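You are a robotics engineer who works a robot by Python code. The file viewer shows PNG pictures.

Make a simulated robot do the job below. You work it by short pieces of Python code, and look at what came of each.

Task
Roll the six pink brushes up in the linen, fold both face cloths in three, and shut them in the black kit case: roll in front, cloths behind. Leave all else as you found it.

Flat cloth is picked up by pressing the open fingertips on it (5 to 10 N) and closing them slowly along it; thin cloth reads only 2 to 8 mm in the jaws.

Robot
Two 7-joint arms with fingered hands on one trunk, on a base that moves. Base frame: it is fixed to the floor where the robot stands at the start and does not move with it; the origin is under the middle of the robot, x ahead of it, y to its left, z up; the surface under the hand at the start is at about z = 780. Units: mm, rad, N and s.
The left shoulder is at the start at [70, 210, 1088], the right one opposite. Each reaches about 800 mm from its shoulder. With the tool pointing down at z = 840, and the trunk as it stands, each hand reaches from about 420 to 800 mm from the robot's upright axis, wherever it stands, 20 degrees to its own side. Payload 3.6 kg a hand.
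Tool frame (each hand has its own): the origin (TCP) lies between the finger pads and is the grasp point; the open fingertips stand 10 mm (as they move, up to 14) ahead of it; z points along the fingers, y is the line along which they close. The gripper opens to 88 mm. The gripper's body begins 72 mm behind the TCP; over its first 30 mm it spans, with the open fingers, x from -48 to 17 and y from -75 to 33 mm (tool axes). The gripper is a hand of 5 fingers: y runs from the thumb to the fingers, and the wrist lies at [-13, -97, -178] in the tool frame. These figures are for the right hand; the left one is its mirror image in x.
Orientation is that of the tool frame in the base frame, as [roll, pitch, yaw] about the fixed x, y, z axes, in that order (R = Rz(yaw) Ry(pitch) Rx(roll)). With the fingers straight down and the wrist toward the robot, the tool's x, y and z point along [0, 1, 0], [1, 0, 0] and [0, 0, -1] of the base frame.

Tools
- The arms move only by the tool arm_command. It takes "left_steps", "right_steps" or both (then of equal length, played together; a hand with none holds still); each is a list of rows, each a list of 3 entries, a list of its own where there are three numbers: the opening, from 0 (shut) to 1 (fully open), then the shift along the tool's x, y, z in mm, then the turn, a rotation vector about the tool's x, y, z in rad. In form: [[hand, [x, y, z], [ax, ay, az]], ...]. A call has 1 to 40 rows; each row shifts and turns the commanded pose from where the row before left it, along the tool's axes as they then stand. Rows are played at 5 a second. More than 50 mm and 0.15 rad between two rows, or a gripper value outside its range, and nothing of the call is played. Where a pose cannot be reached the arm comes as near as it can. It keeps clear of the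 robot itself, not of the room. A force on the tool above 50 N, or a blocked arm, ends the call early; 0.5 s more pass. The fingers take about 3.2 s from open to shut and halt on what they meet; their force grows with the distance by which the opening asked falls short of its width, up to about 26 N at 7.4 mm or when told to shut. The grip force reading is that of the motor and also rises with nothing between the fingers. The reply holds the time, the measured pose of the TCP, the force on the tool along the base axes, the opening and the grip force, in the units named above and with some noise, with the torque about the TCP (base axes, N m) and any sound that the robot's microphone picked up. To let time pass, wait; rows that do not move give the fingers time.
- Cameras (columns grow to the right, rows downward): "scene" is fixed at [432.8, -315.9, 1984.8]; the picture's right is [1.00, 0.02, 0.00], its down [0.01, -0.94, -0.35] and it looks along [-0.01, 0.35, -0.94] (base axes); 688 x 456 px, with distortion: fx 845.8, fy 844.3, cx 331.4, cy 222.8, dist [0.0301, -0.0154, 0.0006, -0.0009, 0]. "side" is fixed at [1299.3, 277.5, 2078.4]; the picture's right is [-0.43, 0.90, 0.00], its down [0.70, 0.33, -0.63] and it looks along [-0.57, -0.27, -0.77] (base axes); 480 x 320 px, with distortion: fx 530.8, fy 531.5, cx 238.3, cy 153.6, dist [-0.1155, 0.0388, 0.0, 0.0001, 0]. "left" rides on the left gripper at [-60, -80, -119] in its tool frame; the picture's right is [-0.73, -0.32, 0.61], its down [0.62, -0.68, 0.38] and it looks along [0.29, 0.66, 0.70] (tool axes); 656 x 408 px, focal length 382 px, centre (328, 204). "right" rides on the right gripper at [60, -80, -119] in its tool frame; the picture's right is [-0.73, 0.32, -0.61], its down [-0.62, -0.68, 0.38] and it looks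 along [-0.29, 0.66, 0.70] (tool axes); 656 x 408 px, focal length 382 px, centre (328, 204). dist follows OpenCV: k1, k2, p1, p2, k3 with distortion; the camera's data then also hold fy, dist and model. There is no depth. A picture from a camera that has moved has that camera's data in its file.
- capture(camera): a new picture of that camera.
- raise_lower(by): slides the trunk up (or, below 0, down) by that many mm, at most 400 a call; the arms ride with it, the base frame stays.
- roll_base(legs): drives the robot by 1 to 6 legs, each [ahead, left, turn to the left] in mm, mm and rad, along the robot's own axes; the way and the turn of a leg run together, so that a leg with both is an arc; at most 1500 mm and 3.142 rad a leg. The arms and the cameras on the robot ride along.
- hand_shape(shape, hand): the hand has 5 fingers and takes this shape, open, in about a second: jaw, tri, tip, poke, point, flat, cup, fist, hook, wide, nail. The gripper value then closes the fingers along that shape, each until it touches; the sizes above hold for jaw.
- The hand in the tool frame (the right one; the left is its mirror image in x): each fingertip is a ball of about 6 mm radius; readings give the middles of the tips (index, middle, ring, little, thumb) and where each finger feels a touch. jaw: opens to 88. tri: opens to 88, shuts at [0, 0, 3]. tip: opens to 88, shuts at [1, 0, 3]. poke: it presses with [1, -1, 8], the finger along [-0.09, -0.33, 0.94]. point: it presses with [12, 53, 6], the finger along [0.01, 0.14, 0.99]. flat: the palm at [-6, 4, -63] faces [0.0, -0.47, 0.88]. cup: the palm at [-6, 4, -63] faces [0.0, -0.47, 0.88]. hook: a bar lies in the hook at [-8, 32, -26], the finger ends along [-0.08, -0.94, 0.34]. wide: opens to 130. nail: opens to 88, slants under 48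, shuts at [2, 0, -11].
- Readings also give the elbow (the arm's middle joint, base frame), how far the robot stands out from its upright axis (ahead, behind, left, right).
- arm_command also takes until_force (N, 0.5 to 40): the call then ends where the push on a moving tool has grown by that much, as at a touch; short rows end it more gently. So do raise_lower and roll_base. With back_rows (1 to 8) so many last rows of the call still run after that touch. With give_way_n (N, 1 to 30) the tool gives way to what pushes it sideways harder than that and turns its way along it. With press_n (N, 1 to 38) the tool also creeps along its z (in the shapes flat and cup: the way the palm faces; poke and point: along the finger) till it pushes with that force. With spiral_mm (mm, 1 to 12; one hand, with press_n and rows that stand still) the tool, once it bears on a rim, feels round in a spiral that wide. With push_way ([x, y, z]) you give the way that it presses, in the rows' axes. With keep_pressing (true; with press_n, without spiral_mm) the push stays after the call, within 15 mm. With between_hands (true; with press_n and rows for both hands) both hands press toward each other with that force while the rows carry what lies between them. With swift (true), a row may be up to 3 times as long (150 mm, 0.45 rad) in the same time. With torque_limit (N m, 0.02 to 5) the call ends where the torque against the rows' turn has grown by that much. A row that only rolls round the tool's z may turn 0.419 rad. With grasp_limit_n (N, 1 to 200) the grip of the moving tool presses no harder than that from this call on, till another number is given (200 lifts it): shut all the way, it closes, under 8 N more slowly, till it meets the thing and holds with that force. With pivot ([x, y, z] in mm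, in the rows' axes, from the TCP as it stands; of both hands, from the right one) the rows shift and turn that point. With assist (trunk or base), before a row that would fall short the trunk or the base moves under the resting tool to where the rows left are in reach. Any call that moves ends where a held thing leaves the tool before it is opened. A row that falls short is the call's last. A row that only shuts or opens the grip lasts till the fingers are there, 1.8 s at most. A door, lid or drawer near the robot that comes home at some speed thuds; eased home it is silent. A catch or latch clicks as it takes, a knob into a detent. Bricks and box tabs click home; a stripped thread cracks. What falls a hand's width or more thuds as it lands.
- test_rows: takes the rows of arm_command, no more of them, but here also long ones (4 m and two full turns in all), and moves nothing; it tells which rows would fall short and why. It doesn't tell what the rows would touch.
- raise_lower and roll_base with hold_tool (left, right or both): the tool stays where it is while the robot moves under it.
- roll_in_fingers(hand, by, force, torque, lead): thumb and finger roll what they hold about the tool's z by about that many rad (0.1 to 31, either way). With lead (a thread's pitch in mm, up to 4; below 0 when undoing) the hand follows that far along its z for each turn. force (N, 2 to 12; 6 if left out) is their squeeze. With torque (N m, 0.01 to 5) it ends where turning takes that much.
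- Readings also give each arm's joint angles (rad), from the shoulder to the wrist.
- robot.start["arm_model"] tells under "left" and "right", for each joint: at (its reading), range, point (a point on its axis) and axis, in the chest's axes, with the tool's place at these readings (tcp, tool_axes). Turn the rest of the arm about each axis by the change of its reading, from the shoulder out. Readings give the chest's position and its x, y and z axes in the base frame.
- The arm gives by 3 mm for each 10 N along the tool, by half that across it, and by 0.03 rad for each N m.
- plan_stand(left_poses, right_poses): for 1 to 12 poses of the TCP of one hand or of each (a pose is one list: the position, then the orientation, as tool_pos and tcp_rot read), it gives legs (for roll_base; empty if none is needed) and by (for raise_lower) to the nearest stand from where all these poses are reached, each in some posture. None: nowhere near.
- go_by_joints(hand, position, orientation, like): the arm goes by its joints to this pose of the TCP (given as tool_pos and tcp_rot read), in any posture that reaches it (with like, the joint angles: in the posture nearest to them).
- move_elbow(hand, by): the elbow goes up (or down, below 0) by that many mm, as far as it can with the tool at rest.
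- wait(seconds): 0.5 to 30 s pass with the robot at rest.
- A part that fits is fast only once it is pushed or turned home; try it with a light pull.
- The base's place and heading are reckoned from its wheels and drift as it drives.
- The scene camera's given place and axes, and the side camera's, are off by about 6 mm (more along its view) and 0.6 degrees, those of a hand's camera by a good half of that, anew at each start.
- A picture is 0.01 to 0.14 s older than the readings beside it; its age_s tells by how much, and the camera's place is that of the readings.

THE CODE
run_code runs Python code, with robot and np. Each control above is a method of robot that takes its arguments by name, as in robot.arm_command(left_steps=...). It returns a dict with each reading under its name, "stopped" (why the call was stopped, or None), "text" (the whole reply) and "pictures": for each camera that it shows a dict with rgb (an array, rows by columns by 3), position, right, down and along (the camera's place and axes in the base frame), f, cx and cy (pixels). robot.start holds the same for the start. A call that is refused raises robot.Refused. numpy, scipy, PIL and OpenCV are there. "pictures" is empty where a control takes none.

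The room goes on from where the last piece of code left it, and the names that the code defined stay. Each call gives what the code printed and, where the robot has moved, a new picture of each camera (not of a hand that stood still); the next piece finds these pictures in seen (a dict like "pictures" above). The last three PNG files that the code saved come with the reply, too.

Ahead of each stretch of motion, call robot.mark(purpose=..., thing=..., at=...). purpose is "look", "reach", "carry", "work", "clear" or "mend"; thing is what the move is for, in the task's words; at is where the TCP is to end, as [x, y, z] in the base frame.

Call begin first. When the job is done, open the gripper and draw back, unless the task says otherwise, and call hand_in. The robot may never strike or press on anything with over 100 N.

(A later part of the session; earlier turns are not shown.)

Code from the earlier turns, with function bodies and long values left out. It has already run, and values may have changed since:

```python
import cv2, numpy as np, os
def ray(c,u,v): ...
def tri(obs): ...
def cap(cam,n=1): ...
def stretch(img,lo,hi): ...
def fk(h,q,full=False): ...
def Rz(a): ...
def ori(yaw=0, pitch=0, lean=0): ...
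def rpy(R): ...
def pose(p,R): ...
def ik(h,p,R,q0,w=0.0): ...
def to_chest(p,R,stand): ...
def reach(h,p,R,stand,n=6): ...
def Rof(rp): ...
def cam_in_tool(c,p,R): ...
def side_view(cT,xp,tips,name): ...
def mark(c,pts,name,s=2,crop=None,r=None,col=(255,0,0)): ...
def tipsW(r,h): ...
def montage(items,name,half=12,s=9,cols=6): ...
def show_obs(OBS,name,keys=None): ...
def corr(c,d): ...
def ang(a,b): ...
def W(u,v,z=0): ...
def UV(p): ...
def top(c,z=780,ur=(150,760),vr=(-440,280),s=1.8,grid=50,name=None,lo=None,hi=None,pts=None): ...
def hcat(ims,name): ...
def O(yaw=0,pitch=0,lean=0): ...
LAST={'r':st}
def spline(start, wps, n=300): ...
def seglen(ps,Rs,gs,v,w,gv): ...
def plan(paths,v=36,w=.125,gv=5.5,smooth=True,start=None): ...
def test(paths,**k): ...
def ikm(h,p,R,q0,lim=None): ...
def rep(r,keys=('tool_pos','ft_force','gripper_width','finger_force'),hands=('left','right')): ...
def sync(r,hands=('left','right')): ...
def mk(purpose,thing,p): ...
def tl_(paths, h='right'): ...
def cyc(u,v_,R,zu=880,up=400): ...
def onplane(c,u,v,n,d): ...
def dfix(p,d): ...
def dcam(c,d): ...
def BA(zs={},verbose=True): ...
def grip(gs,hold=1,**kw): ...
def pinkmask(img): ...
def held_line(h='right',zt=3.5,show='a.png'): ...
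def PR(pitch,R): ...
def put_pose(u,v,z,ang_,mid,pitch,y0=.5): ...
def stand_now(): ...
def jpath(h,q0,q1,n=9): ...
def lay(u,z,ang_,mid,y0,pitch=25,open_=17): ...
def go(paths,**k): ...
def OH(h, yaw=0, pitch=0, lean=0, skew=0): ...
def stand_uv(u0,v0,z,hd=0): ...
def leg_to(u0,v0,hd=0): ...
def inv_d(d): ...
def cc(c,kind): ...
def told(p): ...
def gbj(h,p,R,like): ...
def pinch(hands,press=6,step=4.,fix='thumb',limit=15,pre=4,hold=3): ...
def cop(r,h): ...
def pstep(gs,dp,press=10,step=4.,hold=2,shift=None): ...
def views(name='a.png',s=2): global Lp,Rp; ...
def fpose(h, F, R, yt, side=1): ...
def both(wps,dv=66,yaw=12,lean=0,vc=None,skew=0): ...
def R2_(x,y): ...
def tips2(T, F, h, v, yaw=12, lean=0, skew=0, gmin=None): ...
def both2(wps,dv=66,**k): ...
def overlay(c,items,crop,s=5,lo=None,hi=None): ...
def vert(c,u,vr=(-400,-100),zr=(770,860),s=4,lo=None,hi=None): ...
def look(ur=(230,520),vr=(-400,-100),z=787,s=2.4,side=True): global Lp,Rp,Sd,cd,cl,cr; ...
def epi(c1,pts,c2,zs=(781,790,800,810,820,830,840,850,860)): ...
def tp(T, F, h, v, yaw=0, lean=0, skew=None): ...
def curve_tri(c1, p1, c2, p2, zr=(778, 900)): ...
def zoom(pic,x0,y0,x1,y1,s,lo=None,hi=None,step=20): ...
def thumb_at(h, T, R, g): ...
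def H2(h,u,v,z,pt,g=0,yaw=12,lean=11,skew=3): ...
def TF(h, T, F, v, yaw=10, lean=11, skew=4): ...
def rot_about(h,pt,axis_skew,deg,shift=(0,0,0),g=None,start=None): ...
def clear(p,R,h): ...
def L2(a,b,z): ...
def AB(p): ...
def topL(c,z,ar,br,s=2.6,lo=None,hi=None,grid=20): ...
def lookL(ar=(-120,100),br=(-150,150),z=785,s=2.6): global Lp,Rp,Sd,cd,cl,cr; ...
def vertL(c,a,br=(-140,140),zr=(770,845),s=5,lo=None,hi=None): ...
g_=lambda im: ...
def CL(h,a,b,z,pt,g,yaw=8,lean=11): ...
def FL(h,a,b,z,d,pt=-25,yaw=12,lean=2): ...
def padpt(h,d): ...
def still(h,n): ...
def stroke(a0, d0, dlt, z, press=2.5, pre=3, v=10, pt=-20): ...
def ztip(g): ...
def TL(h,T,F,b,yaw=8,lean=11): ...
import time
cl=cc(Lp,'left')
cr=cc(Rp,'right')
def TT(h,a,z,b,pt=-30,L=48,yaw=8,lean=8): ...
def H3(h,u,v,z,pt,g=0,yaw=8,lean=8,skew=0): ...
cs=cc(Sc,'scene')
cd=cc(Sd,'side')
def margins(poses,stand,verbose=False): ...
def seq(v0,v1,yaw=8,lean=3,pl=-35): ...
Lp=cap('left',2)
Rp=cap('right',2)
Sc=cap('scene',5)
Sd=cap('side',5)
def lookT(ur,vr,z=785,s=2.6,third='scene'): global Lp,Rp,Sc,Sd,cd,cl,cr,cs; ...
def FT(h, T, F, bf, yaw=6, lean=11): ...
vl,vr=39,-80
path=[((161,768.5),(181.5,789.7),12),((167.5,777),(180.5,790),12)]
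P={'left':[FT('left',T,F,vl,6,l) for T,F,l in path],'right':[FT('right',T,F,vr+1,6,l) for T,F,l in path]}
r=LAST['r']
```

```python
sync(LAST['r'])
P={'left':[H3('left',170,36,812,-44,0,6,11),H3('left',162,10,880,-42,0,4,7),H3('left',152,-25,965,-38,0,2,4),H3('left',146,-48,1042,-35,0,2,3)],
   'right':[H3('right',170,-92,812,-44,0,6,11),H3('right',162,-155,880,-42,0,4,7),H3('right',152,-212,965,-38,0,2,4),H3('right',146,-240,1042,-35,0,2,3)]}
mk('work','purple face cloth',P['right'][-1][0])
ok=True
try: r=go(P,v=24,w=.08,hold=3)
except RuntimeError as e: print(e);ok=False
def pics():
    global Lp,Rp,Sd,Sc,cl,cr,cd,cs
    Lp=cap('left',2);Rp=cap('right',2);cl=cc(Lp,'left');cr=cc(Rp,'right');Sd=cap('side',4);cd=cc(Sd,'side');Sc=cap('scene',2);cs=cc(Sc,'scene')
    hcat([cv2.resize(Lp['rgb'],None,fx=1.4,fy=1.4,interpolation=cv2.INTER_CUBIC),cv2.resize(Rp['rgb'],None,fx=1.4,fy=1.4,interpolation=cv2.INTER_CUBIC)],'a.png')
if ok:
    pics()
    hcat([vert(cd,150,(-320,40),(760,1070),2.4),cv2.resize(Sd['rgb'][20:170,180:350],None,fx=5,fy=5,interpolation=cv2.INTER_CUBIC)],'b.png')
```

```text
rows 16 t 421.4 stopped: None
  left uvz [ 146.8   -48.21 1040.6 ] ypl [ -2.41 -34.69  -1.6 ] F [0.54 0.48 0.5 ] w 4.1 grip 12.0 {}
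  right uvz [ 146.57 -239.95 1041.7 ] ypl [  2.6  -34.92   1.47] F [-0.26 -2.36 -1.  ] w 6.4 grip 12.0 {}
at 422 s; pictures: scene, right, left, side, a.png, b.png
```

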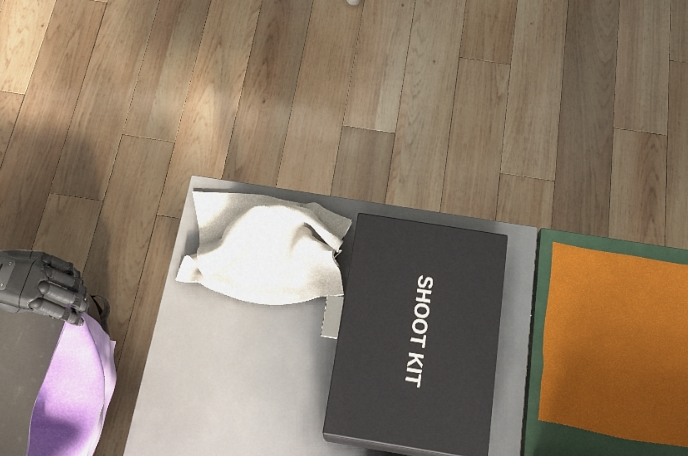

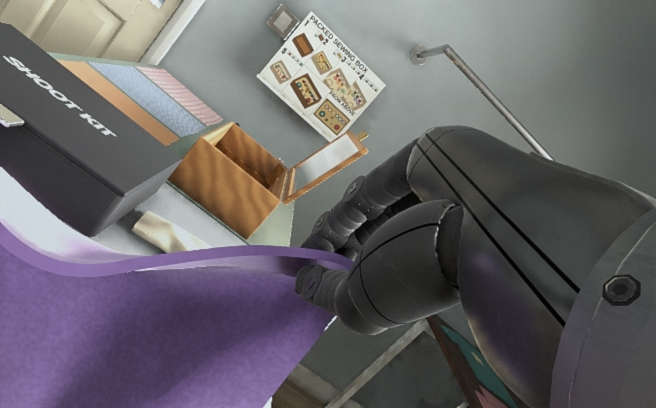

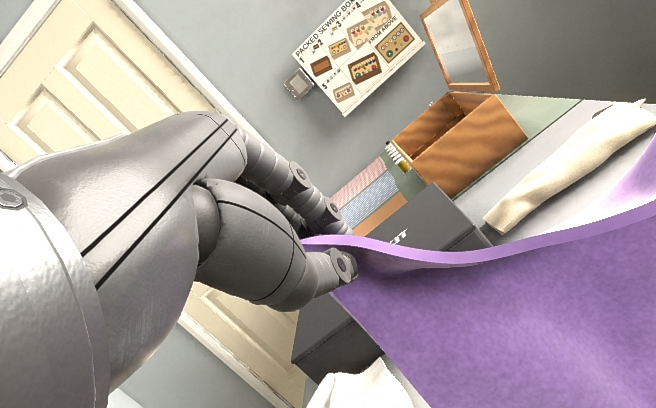

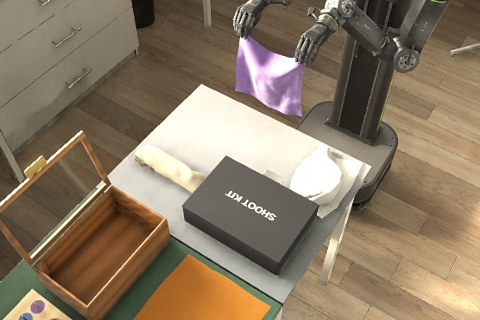

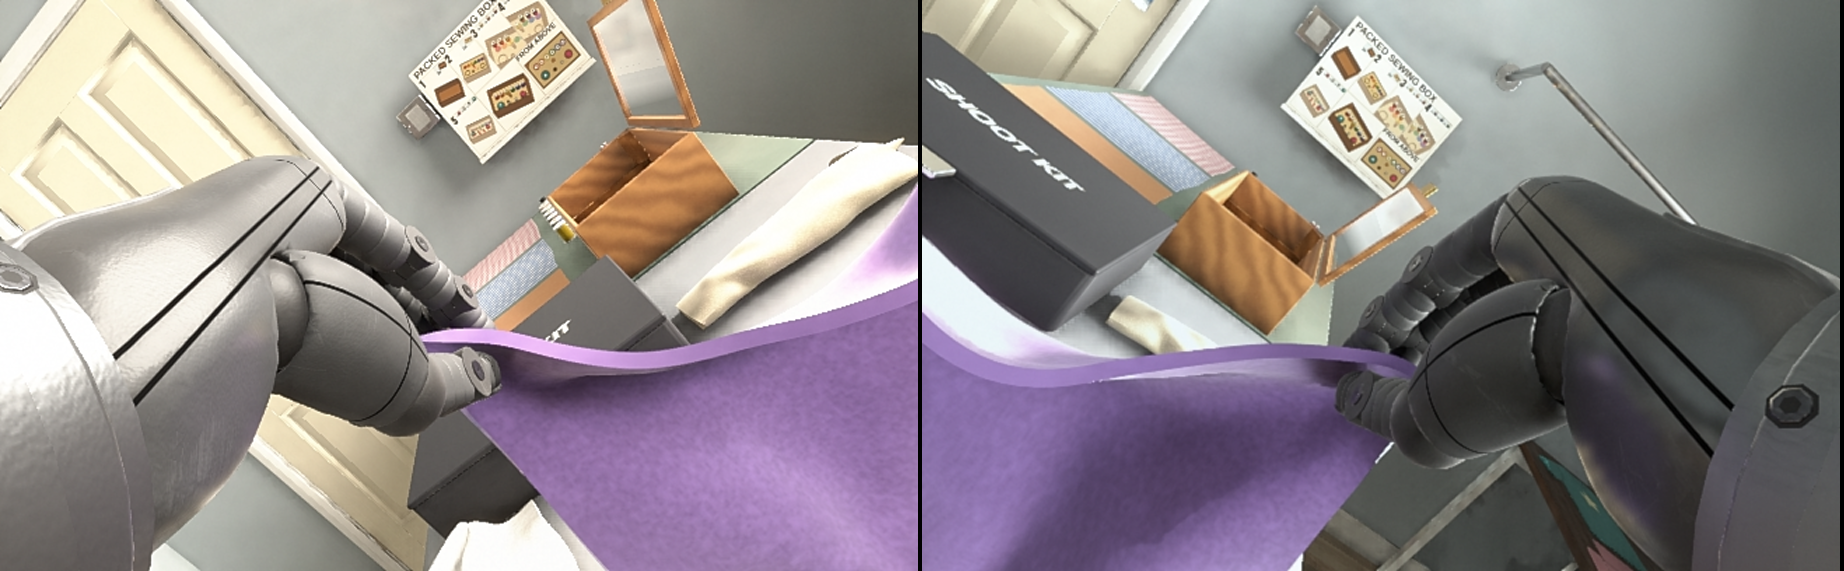

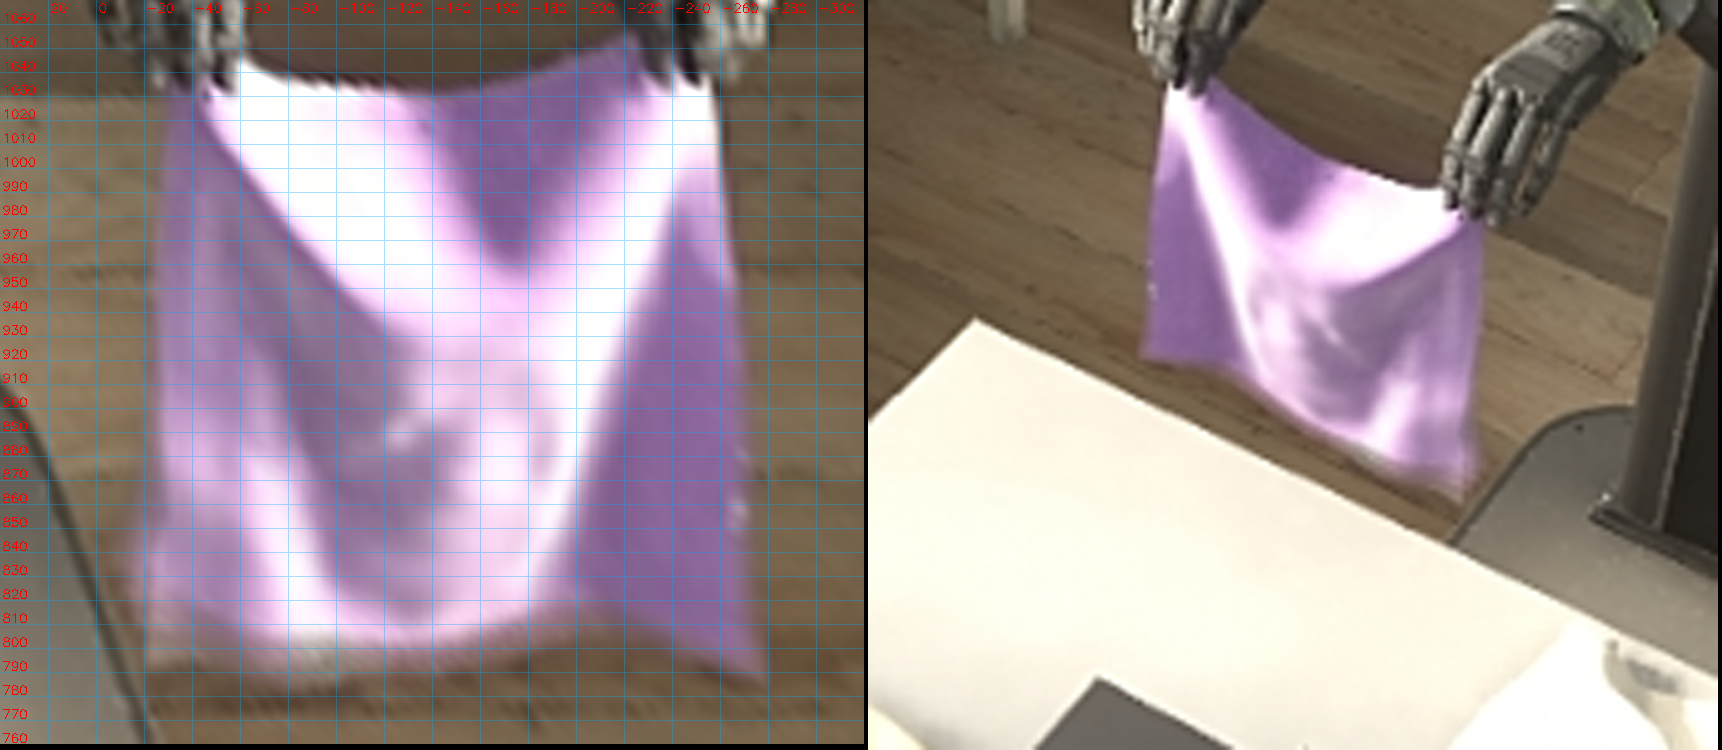

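```python
time.sleep(2.0)
pics()
hcat([zoom(Sd,225,25,315,125,8),zoom(Sc,10,290,130,456,5)],'b.png')
```

```text
at 424 s; pictures: a.png, b.png
```

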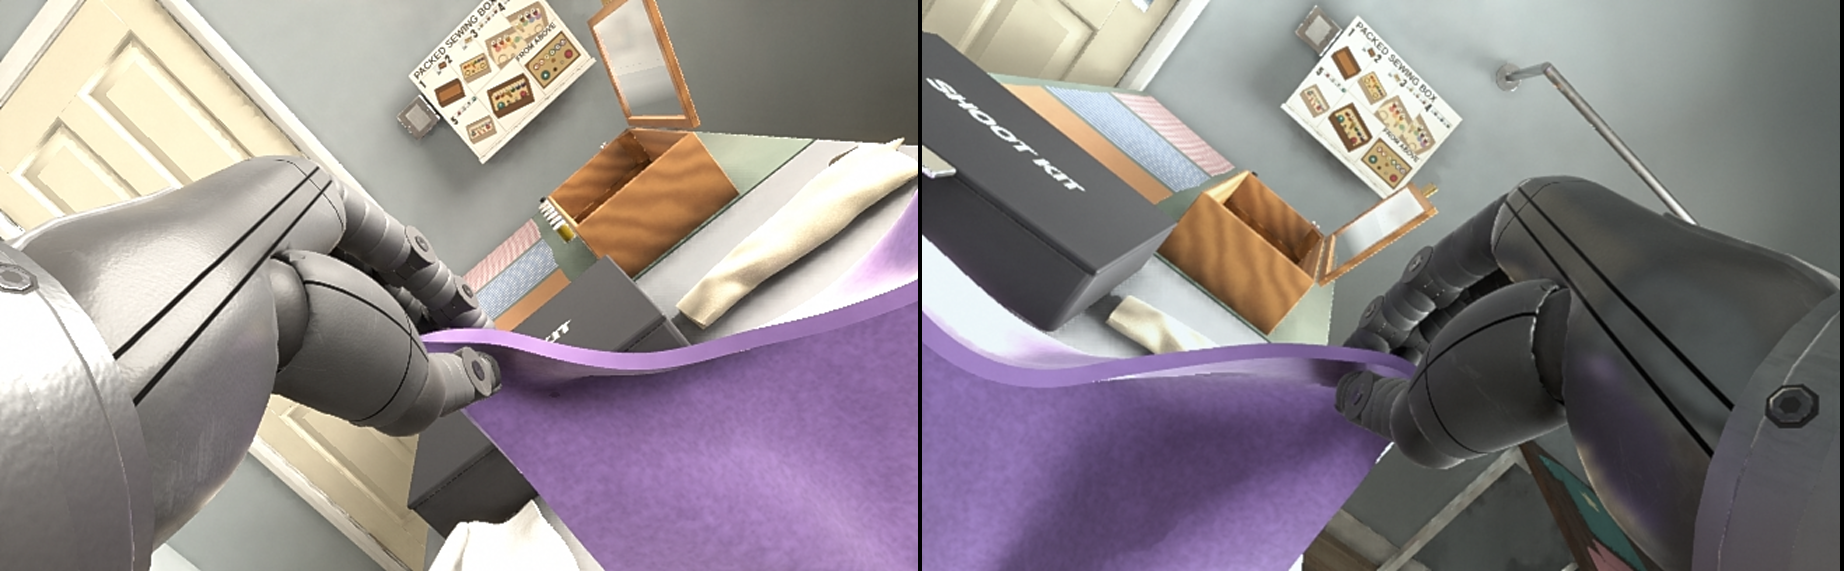

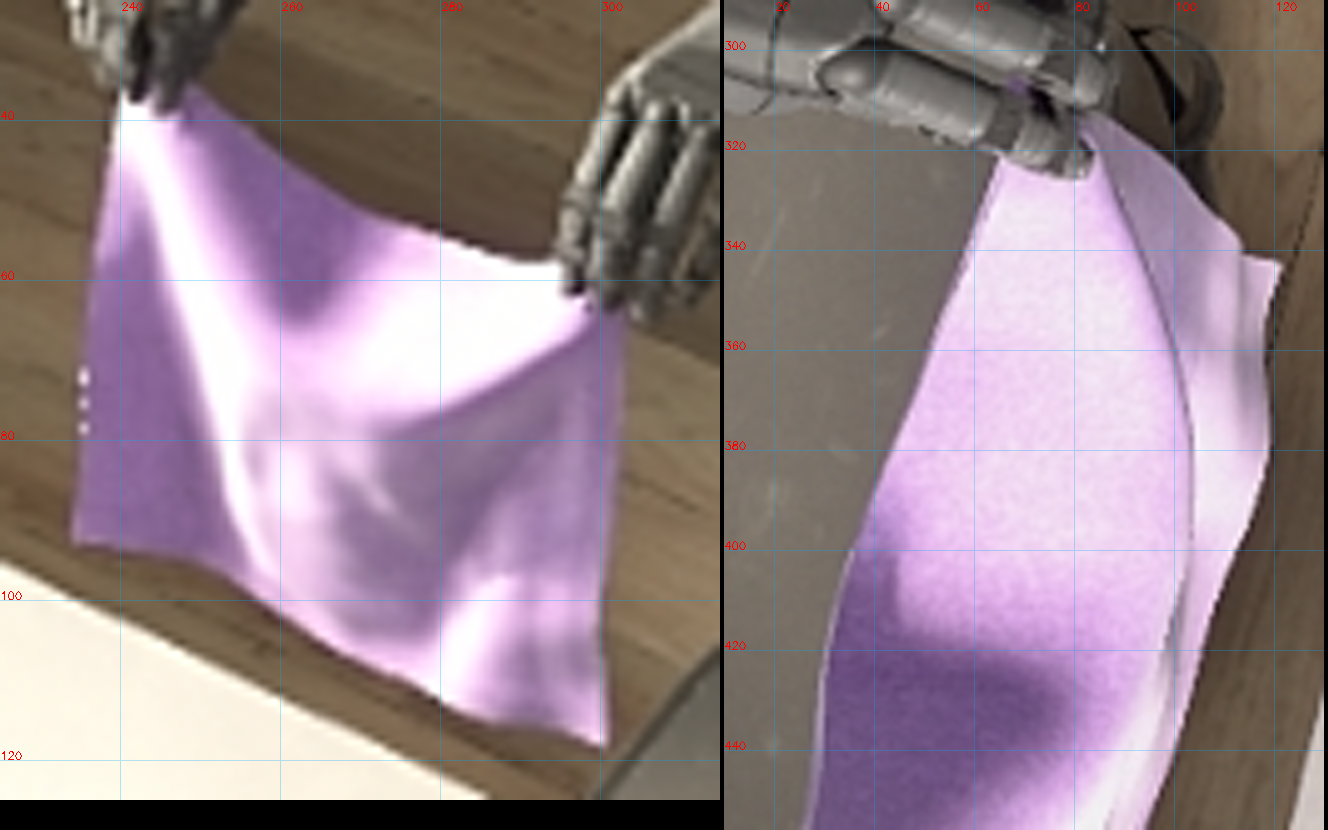

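```python
p,res=tri([(cd,300.7,118),(cs,121,343)]);print(UV(p),res)
eS=[(297,116.5),(290,115.3),(284,114),(278,111),(270,107.5)]
eC=[(121,343),(118.3,355),(119,375),(117,388),(112,402),(106,420),(100,440),(95,456)]
curve_tri(cd,eS,cs,eC,zr=(760,900))
top_e=[(294,58),(286,56.5),(278,53.5),(270,50.5)]
curve_tri(cd,top_e,cs,[(65,322),(56,345),(46,375),(35,402),(30,425),(26,456)],zr=(980,1080))
```

```text
[141.68 -20.3  800.15] [0.8389933886990096, 0.8389933886989103]
(297, 116.5) [143.07 -32.79 801.5 ] 0.0
(290, 115.3) [147.56 -56.55 797.  ] 0.0
(284, 114) [150.29 -77.79 793.  ] 0.0
(278, 111) [ 148.46 -102.18  791.5 ] 0.0
(270, 107.5) [ 144.59 -135.8   785.5 ] 0.0
(294, 58) [ 135.21  -70.42 1029.  ] 0.1
(286, 56.5) [ 128.23 -101.37 1015.  ] 0.1
(278, 53.5) [ 122.95 -132.67 1008.25] 0.0
(270, 50.5) [ 122.67 -161.82 1006.25] 0.0
at 424 s; pictures: none, as the robot has not moved
```

```python
sync(LAST['r'])
def two(wps,vl,vr,yaw=2,lean=3):
    P={'left':[],'right':[]}
    for w in wps:
        u,z,pt=w[:3];g=w[3] if len(w)>3 else 0;o=w[4] if len(w)>4 else {}
        P['left'].append(H3('left',u+o.get('dl',0),vl-o.get('in',0),z,pt,g,o.get('yaw',yaw),o.get('lean',lean)))
        P['right'].append(H3('right',u+o.get('dr',0),vr+o.get('in',0),z,pt,g,o.get('yaw',yaw),o.get('lean',lean)))
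    return P
vl,vr=-44,-256
P=two([(145,1005,-35,0,{'in':2}),(158,962,-33),(215,942,-28),(295,888,-22),(352,842,-18),(378,828,-18)],vl,vr)
mk('work','purple face cloth',P['right'][-1][0])
ok=True
try: r=go(P,v=[16,18,22,22,18,12],w=.08,hold=2)
except RuntimeError as e: print(e);ok=False
if ok: lookT((130,430),(-320,10),s=2.2)
```

```text
rows 21 t 429.7 stopped: None
  left uvz [377.9  -44.62 829.  ] ypl [ -2.24 -18.3   -2.17] F [-0.08 -0.11  0.  ] w 3.9 grip 11.6 {}
  right uvz [ 378.24 -255.47  827.3 ] ypl [  2.01 -18.01   2.59] F [-0.6  -2.11 -0.1 ] w 5.1 grip 11.8 {}
left [[387.1, -50.7, 829.6], [386.3, -36.2, 827.8], [381.5, -21.6, 829.2], [374.7, -44.1, 826.7]]
right [[386.7, -249.5, 827.0], [388.5, -263.6, 826.6], [382.9, -278.5, 825.9], [375.3, -254.9, 825.7]]
at 430 s; pictures: scene, right, left, side, a.png, b.png, c.png
```

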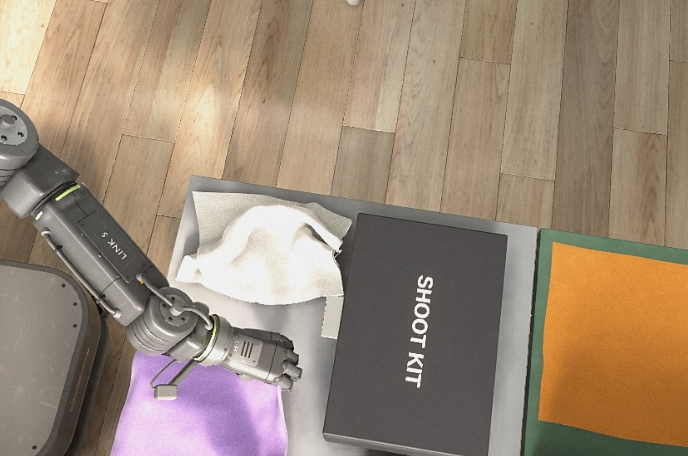

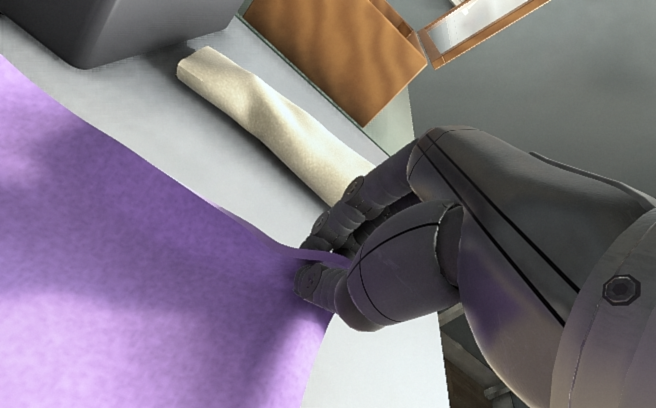

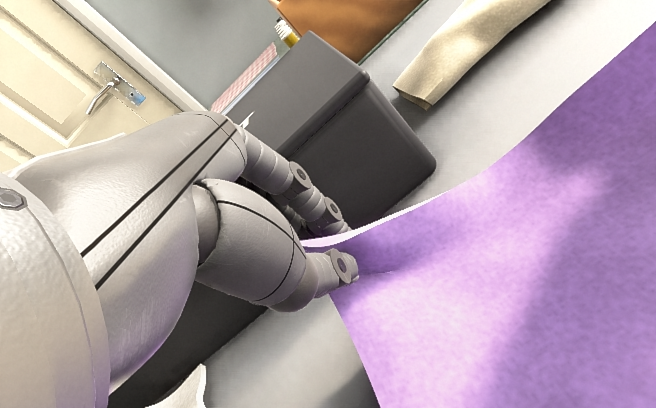

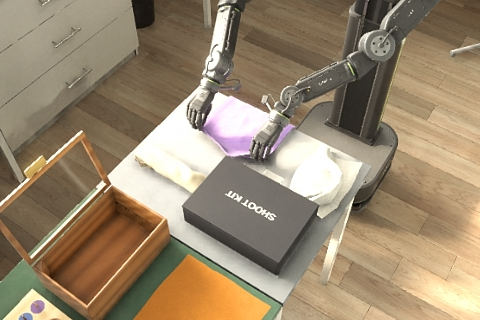

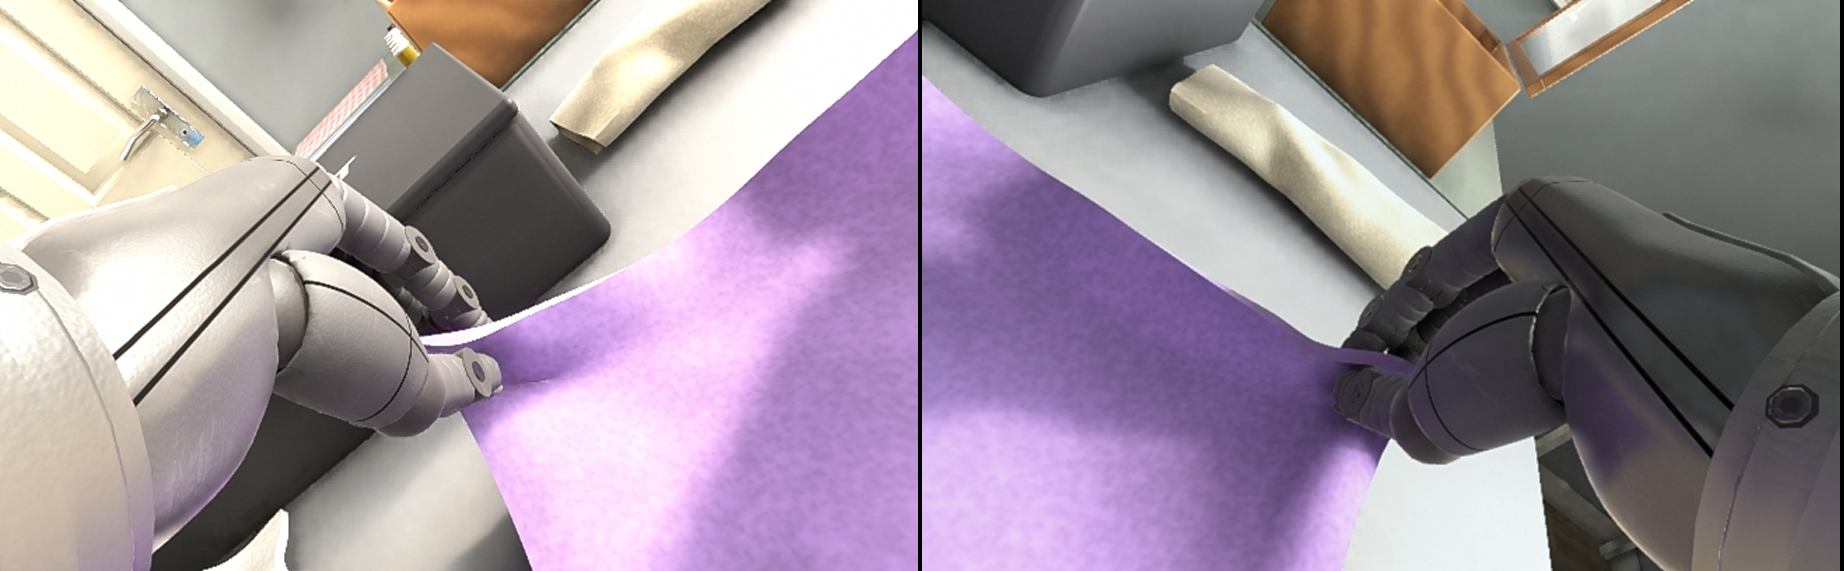

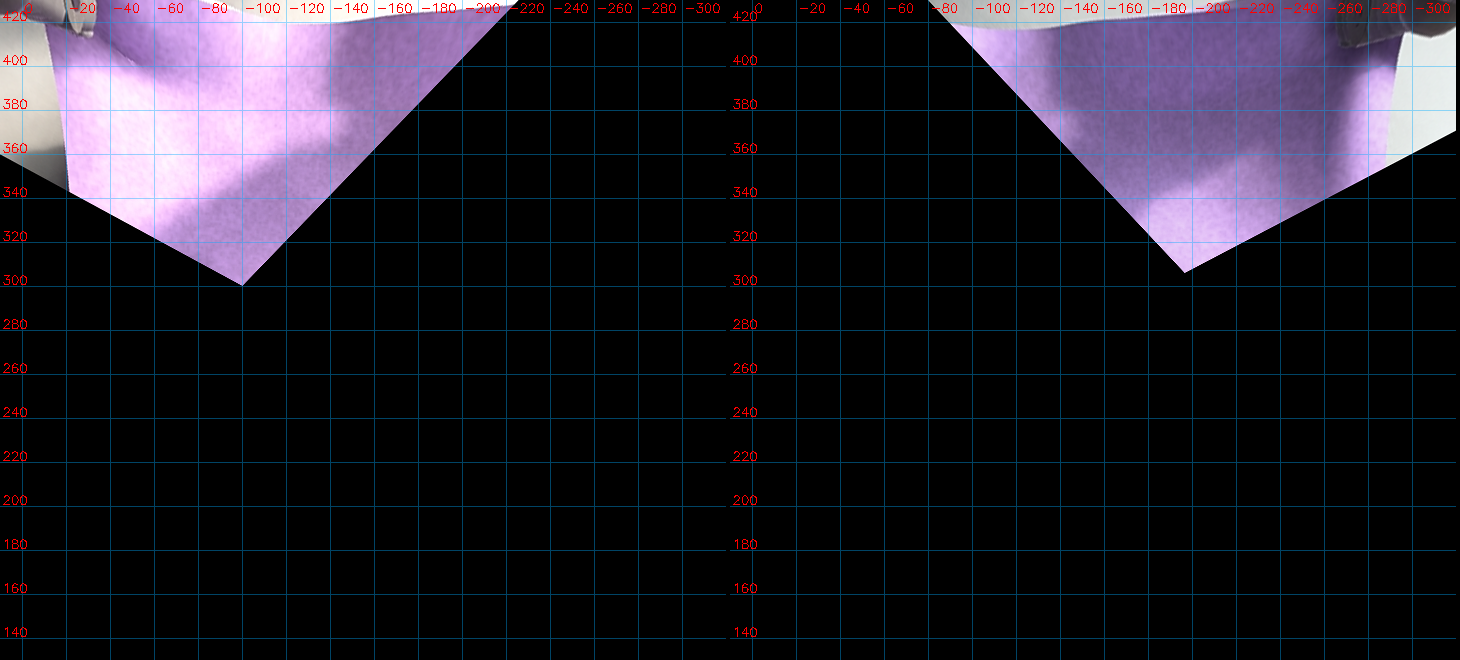

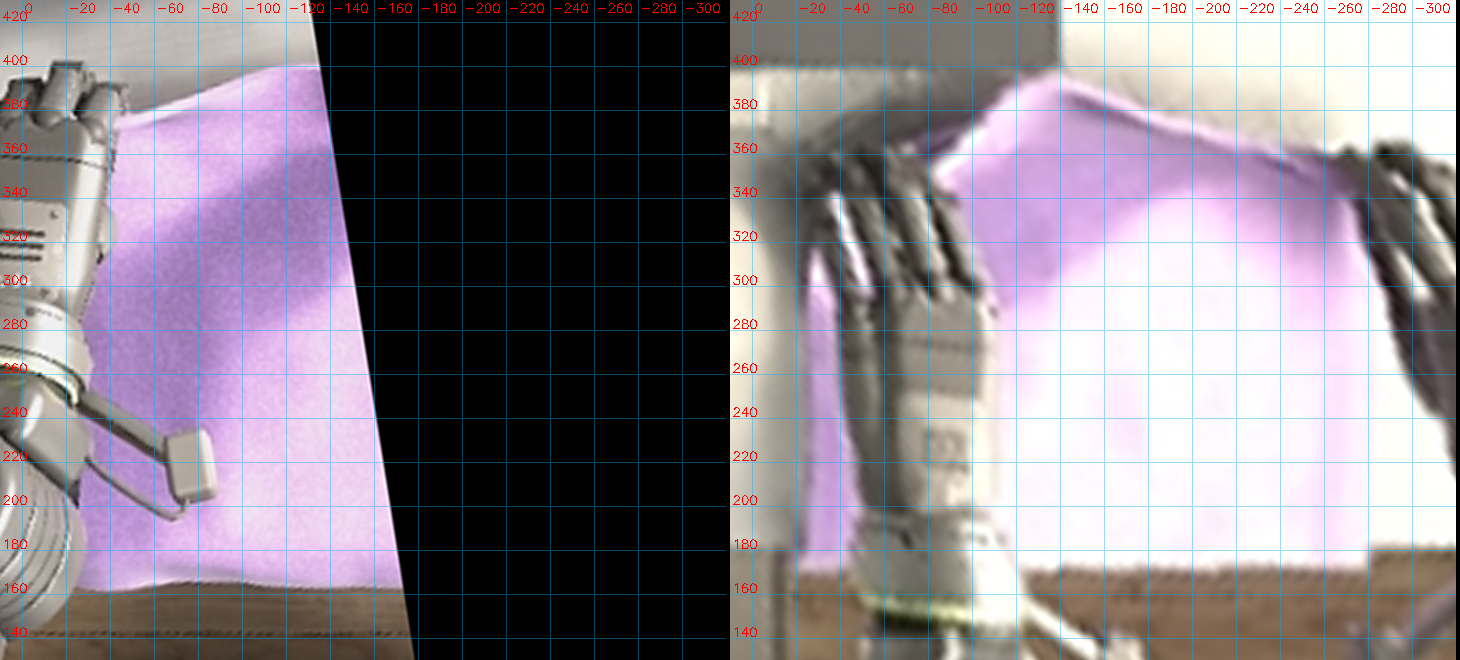

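```python
P=two([(393,826,-20)],vl,vr)
ok=True
try: r=go(P,v=8,w=.08,hold=1)
except RuntimeError as e: print(e);ok=False
if ok:
    Sd=cap('side',8);cd=cc(Sd,'side');Sc=cap('scene',4);cs=cc(Sc,'scene')
    hcat([top(cs,783,(130,230),(-200,60),3.4,10),top(cd,783,(130,230),(-320,-60),3.4,10)],'c.png')
```

```text
NOT RUN: left hand would fall short: row 2 (row 2: the arm is stretched; short by 7.0 mm and 0.017 rad; the last pose is in reach with the trunk moved by -150.0 mm; with assist the robot looks for a place from which the rows are in reach)
short
at 430 s; pictures: scene, side
```

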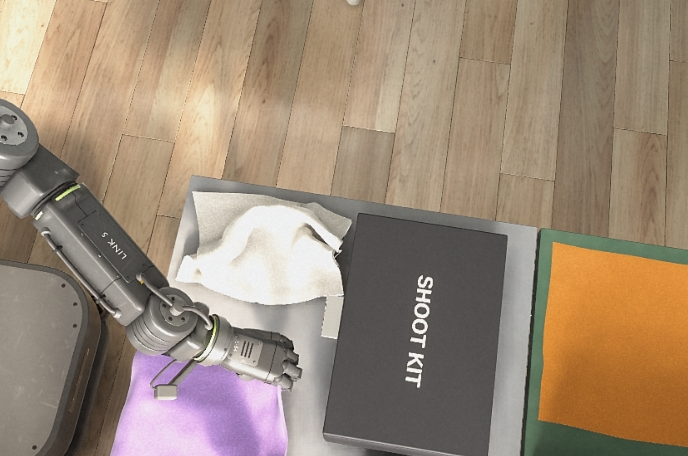

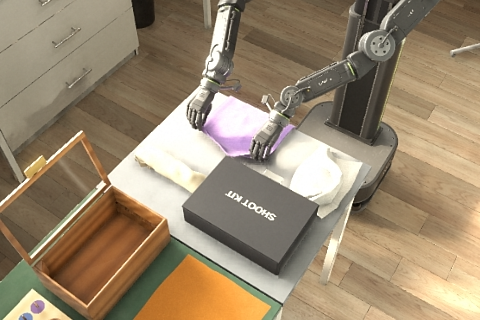

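```python
P=two([(387,837,-26)],vl,vr,yaw=3)
ok=True
try: r=go(P,v=8,w=.08,hold=1)
except RuntimeError as e: print(e);ok=False
if ok:
    Sd=cap('side',8);cd=cc(Sd,'side');Sc=cap('scene',4);cs=cc(Sc,'scene')
    hcat([top(cs,783,(130,230),(-200,60),3.4,10),top(cd,783,(130,230),(-320,-60),3.4,10)],'c.png')
```

```text
rows 3 t 430.7 stopped: None
  left uvz [386.5  -44.67 838.2 ] ypl [ -3.5  -26.1   -1.28] F [-0.1  -0.01  0.1 ] w 3.9 grip 12.7 {}
  right uvz [ 387.11 -255.29  836.2 ] ypl [  3.38 -25.69   1.72] F [ 0.01 -2.83 -1.2 ] w 5.1 grip 11.7 {}
at 431 s; pictures: scene, right, left, side, c.png
```

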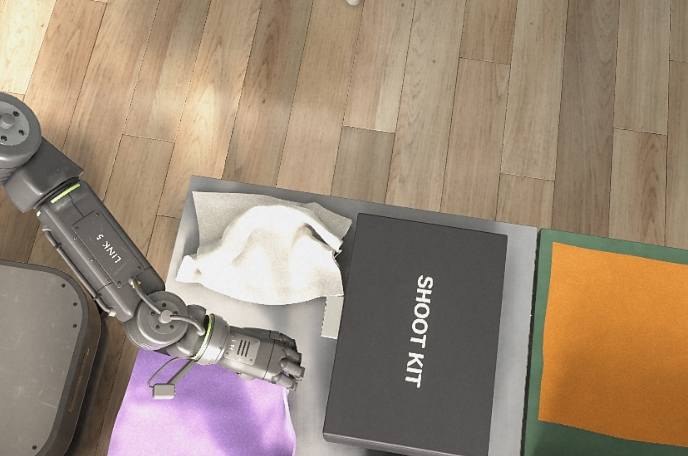

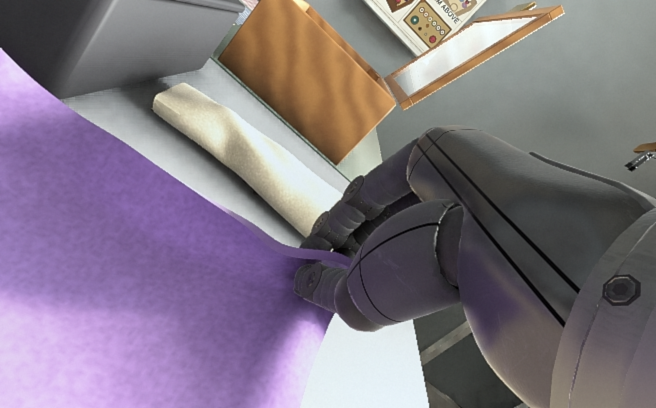

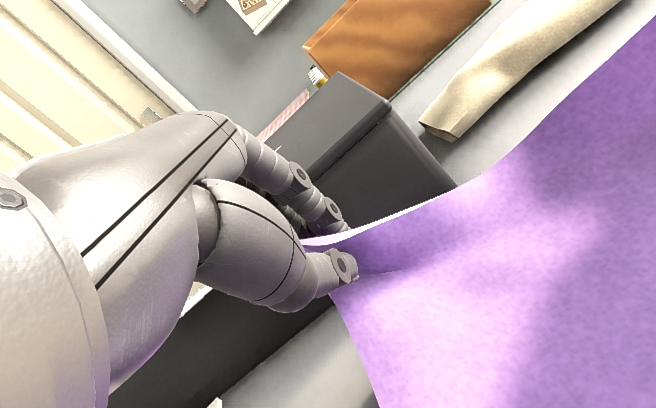

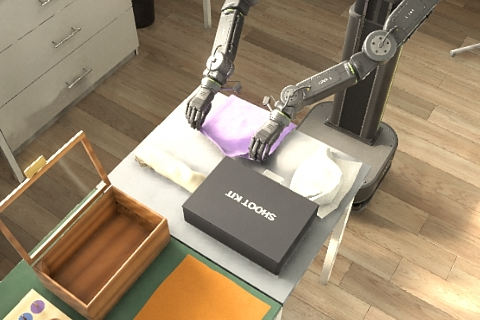

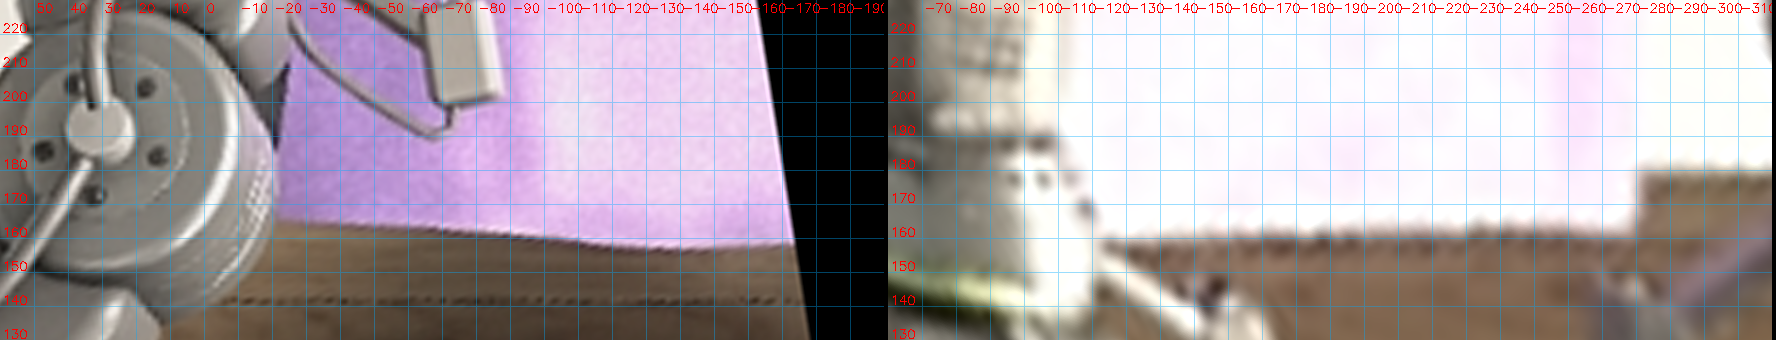

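```python
P=two([(350,848,-30),(318,838,-33),(295,815,-35),(285,802,-35)],vl,vr,yaw=3,lean=5)
mk('work','purple face cloth',P['right'][-1][0])
ok=True
try: r=go(P,v=[14,14,12,8],w=.08,hold=1)
except RuntimeError as e: print(e);ok=False
if ok: lookT((130,430),(-320,10),s=2.2,z=788)
```

```text
rows 11 t 434.1 stopped: None
  left uvz [285.12 -43.9  802.6 ] ypl [ -3.89 -35.07  -2.59] F [0.14 0.42 0.6 ] w 3.9 grip 12.1 {}
  right uvz [ 284.39 -255.72  801.5 ] ypl [  3.78 -35.     3.01] F [-0.49 -2.9  -0.5 ] w 5.1 grip 11.8 {}
left [[293.5, -50.2, 805.9], [293.8, -35.7, 803.8], [289.3, -21.0, 803.4], [283.4, -43.7, 799.9]]
right [[292.5, -249.6, 805.2], [294.8, -263.5, 803.7], [290.1, -278.6, 801.1], [282.0, -255.2, 799.1]]
at 434 s; pictures: scene, right, left, side, a.png, b.png, c.png
```

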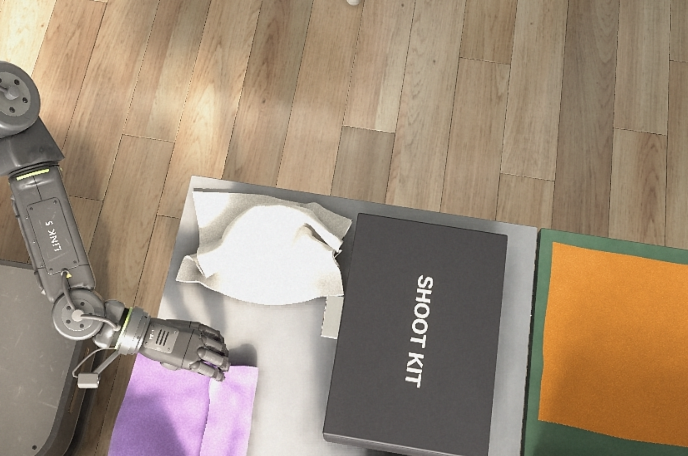

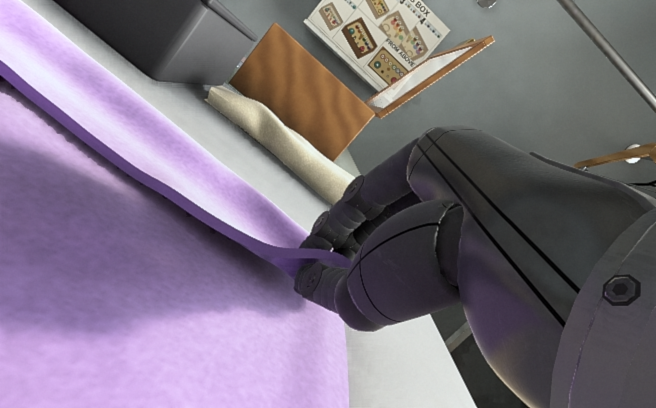

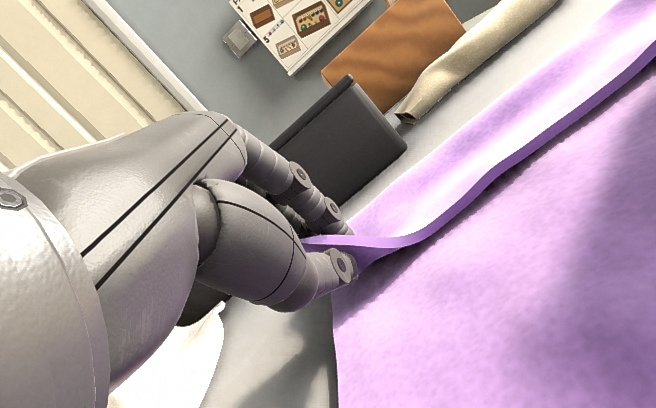

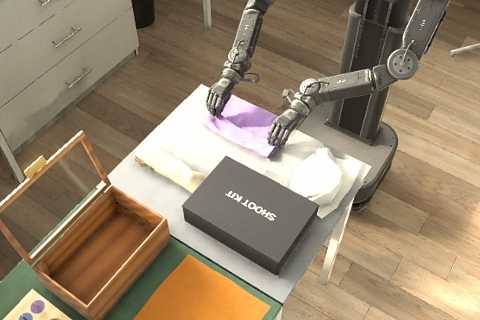

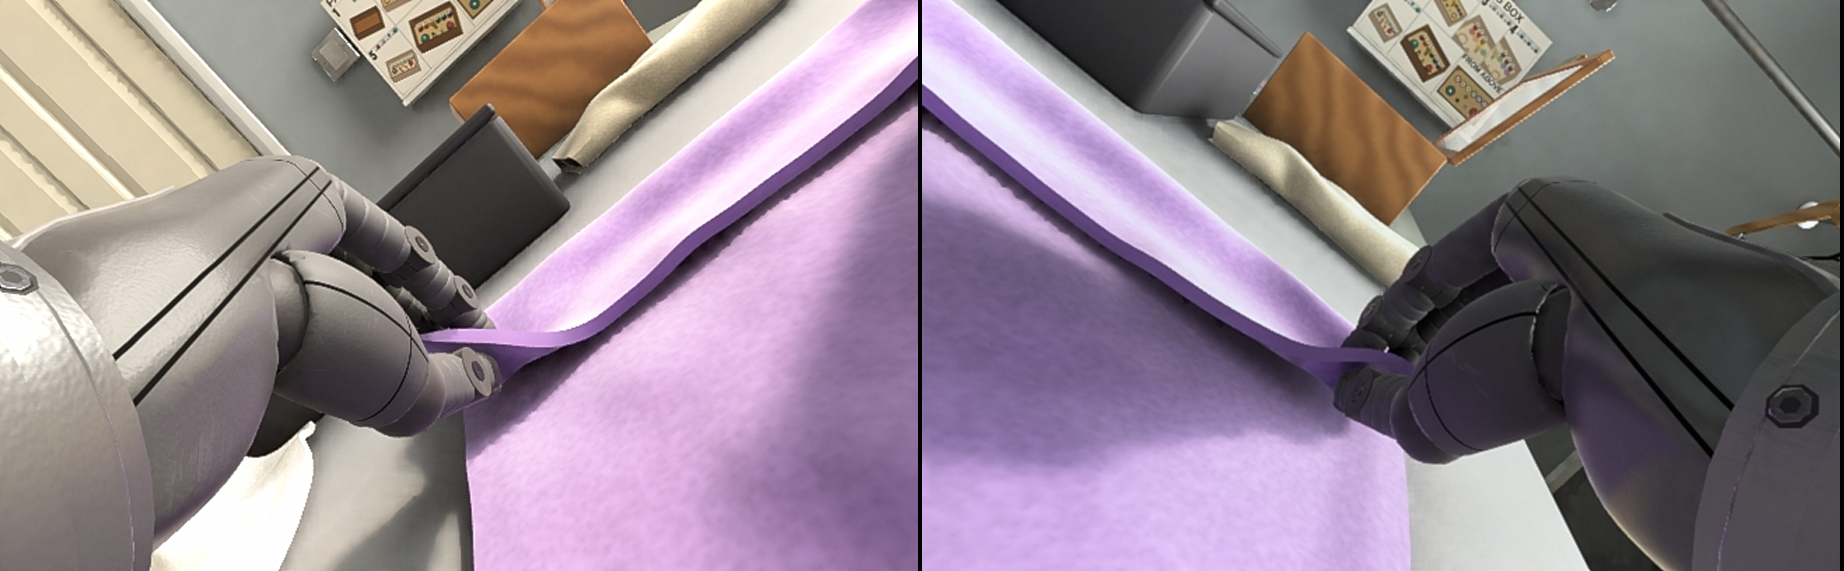

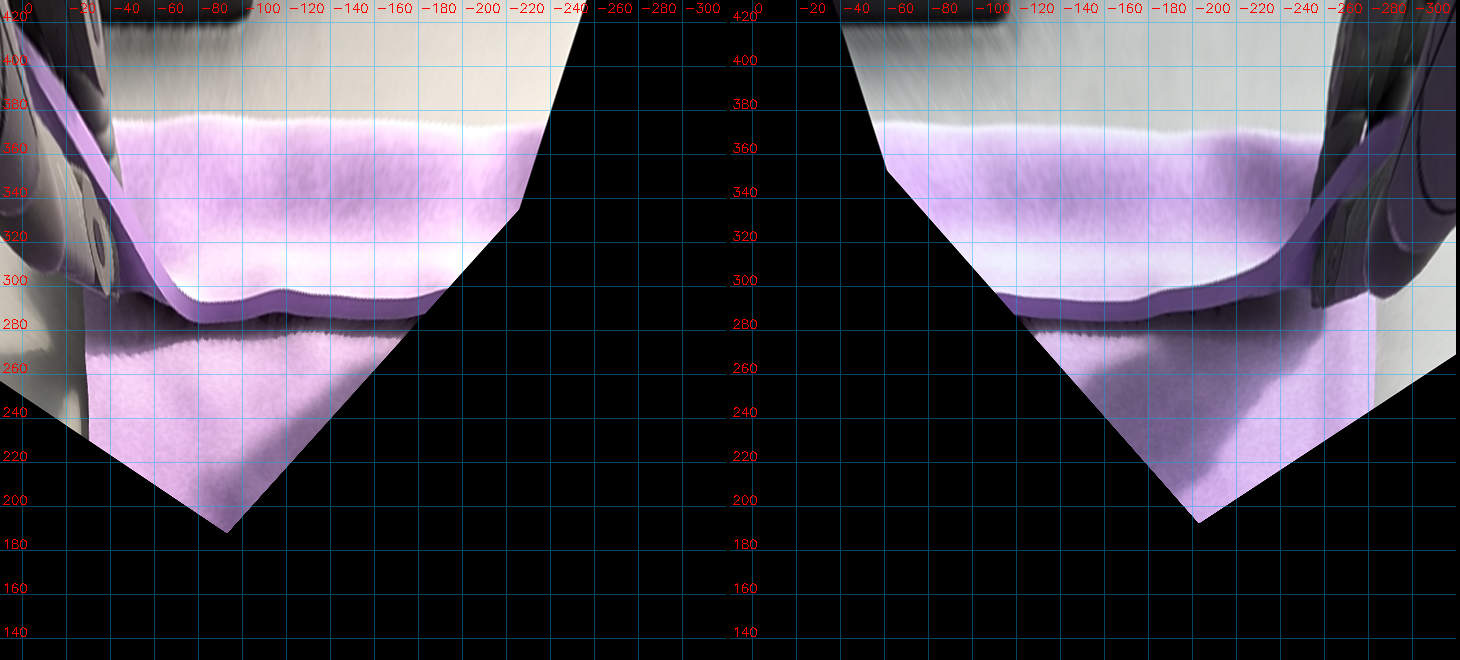

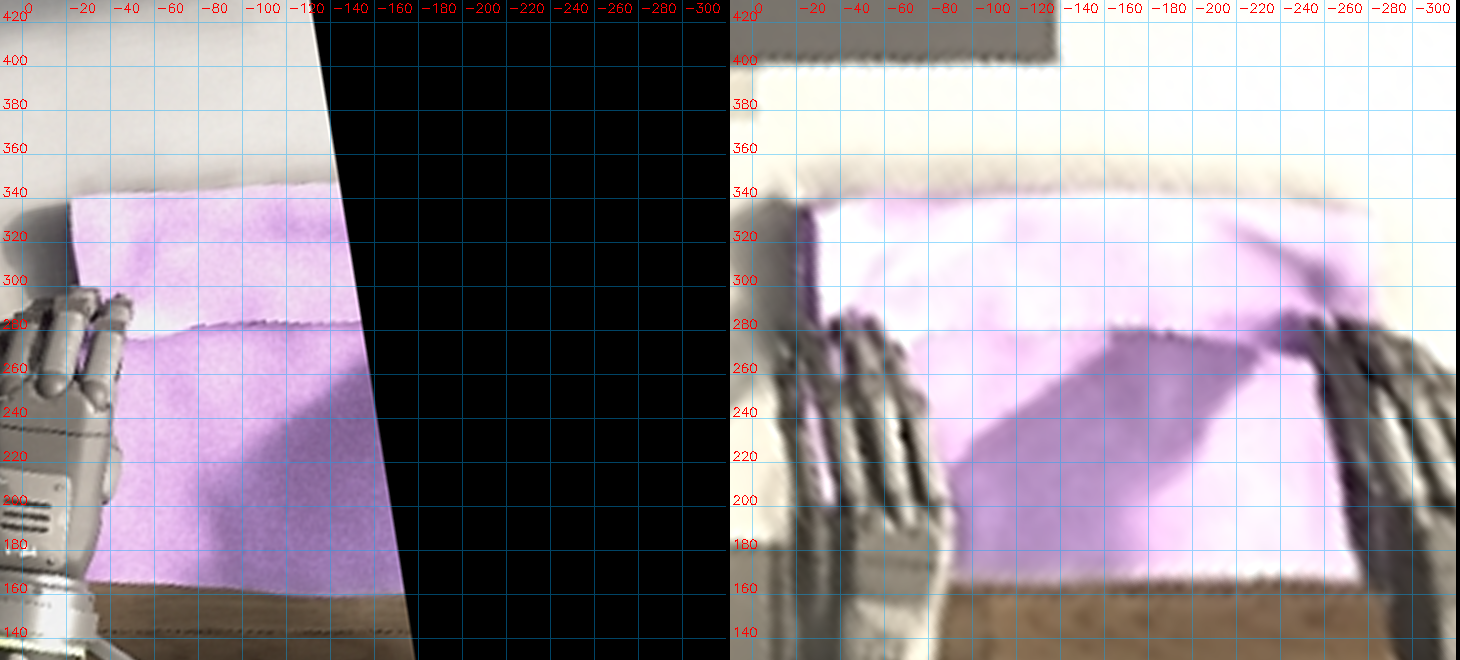

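```python
P=two([(275,805,-35),(266,801.5,-35)],vl,vr,yaw=3,lean=5)
r=go(P,v=7,w=.08,hold=1)
Sc=cap('scene',3);cs=cc(Sc,'scene');im1=top(cs,788,(130,380),(-180,10),2.6,20)
P=two([(263,803,-35,14),(247,808,-35,24),(215,828,-35,30),(170,826,-38,36)],vl,vr,yaw=4,lean=7)
mk('clear','purple face cloth',P['right'][-1][0])
r=go(P,v=[5,10,16,16],w=.08,gv=5,hold=1)
lookT((130,380),(-320,10),s=2.2,z=785)
hcat([im1,top(cs,785,(130,380),(-180,10),2.6,20),top(cd,785,(130,380),(-320,10),2.6,20)],'c.png')
```

```text
rows 4 t 435.1 stopped: None
  left uvz [266.71 -43.76 802.8 ] ypl [ -3.89 -35.07  -2.59] F [ 0.72 -0.1   0.7 ] w 3.9 grip 11.8 {}
  right uvz [ 265.7  -255.02  801.5 ] ypl [  3.78 -35.     3.01] F [-0.33 -3.28 -0.7 ] w 5.1 grip 12.1 {}
rows 11 t 437.9 stopped: None
  left uvz [170.73 -43.21 826.7 ] ypl [ -5.21 -38.02  -3.71] F [0.25 0.34 0.9 ] w 34.7 grip 0.1 {}
  right uvz [ 169.71 -255.17  825.6 ] ypl [  4.86 -37.89   4.21] F [-0.51 -3.41 -0.9 ] w 36.1 grip 0.1 {}
left [[190.1, -50.2, 839.2], [192.9, -36.4, 837.8], [193.2, -22.6, 840.5], [152.4, -41.5, 808.2]]
right [[189.8, -248.5, 838.3], [191.2, -262.5, 837.8], [192.7, -276.2, 838.6], [151.6, -256.7, 807.5]]
at 438 s; pictures: scene, right, left, side, a.png, b.png, c.png
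```

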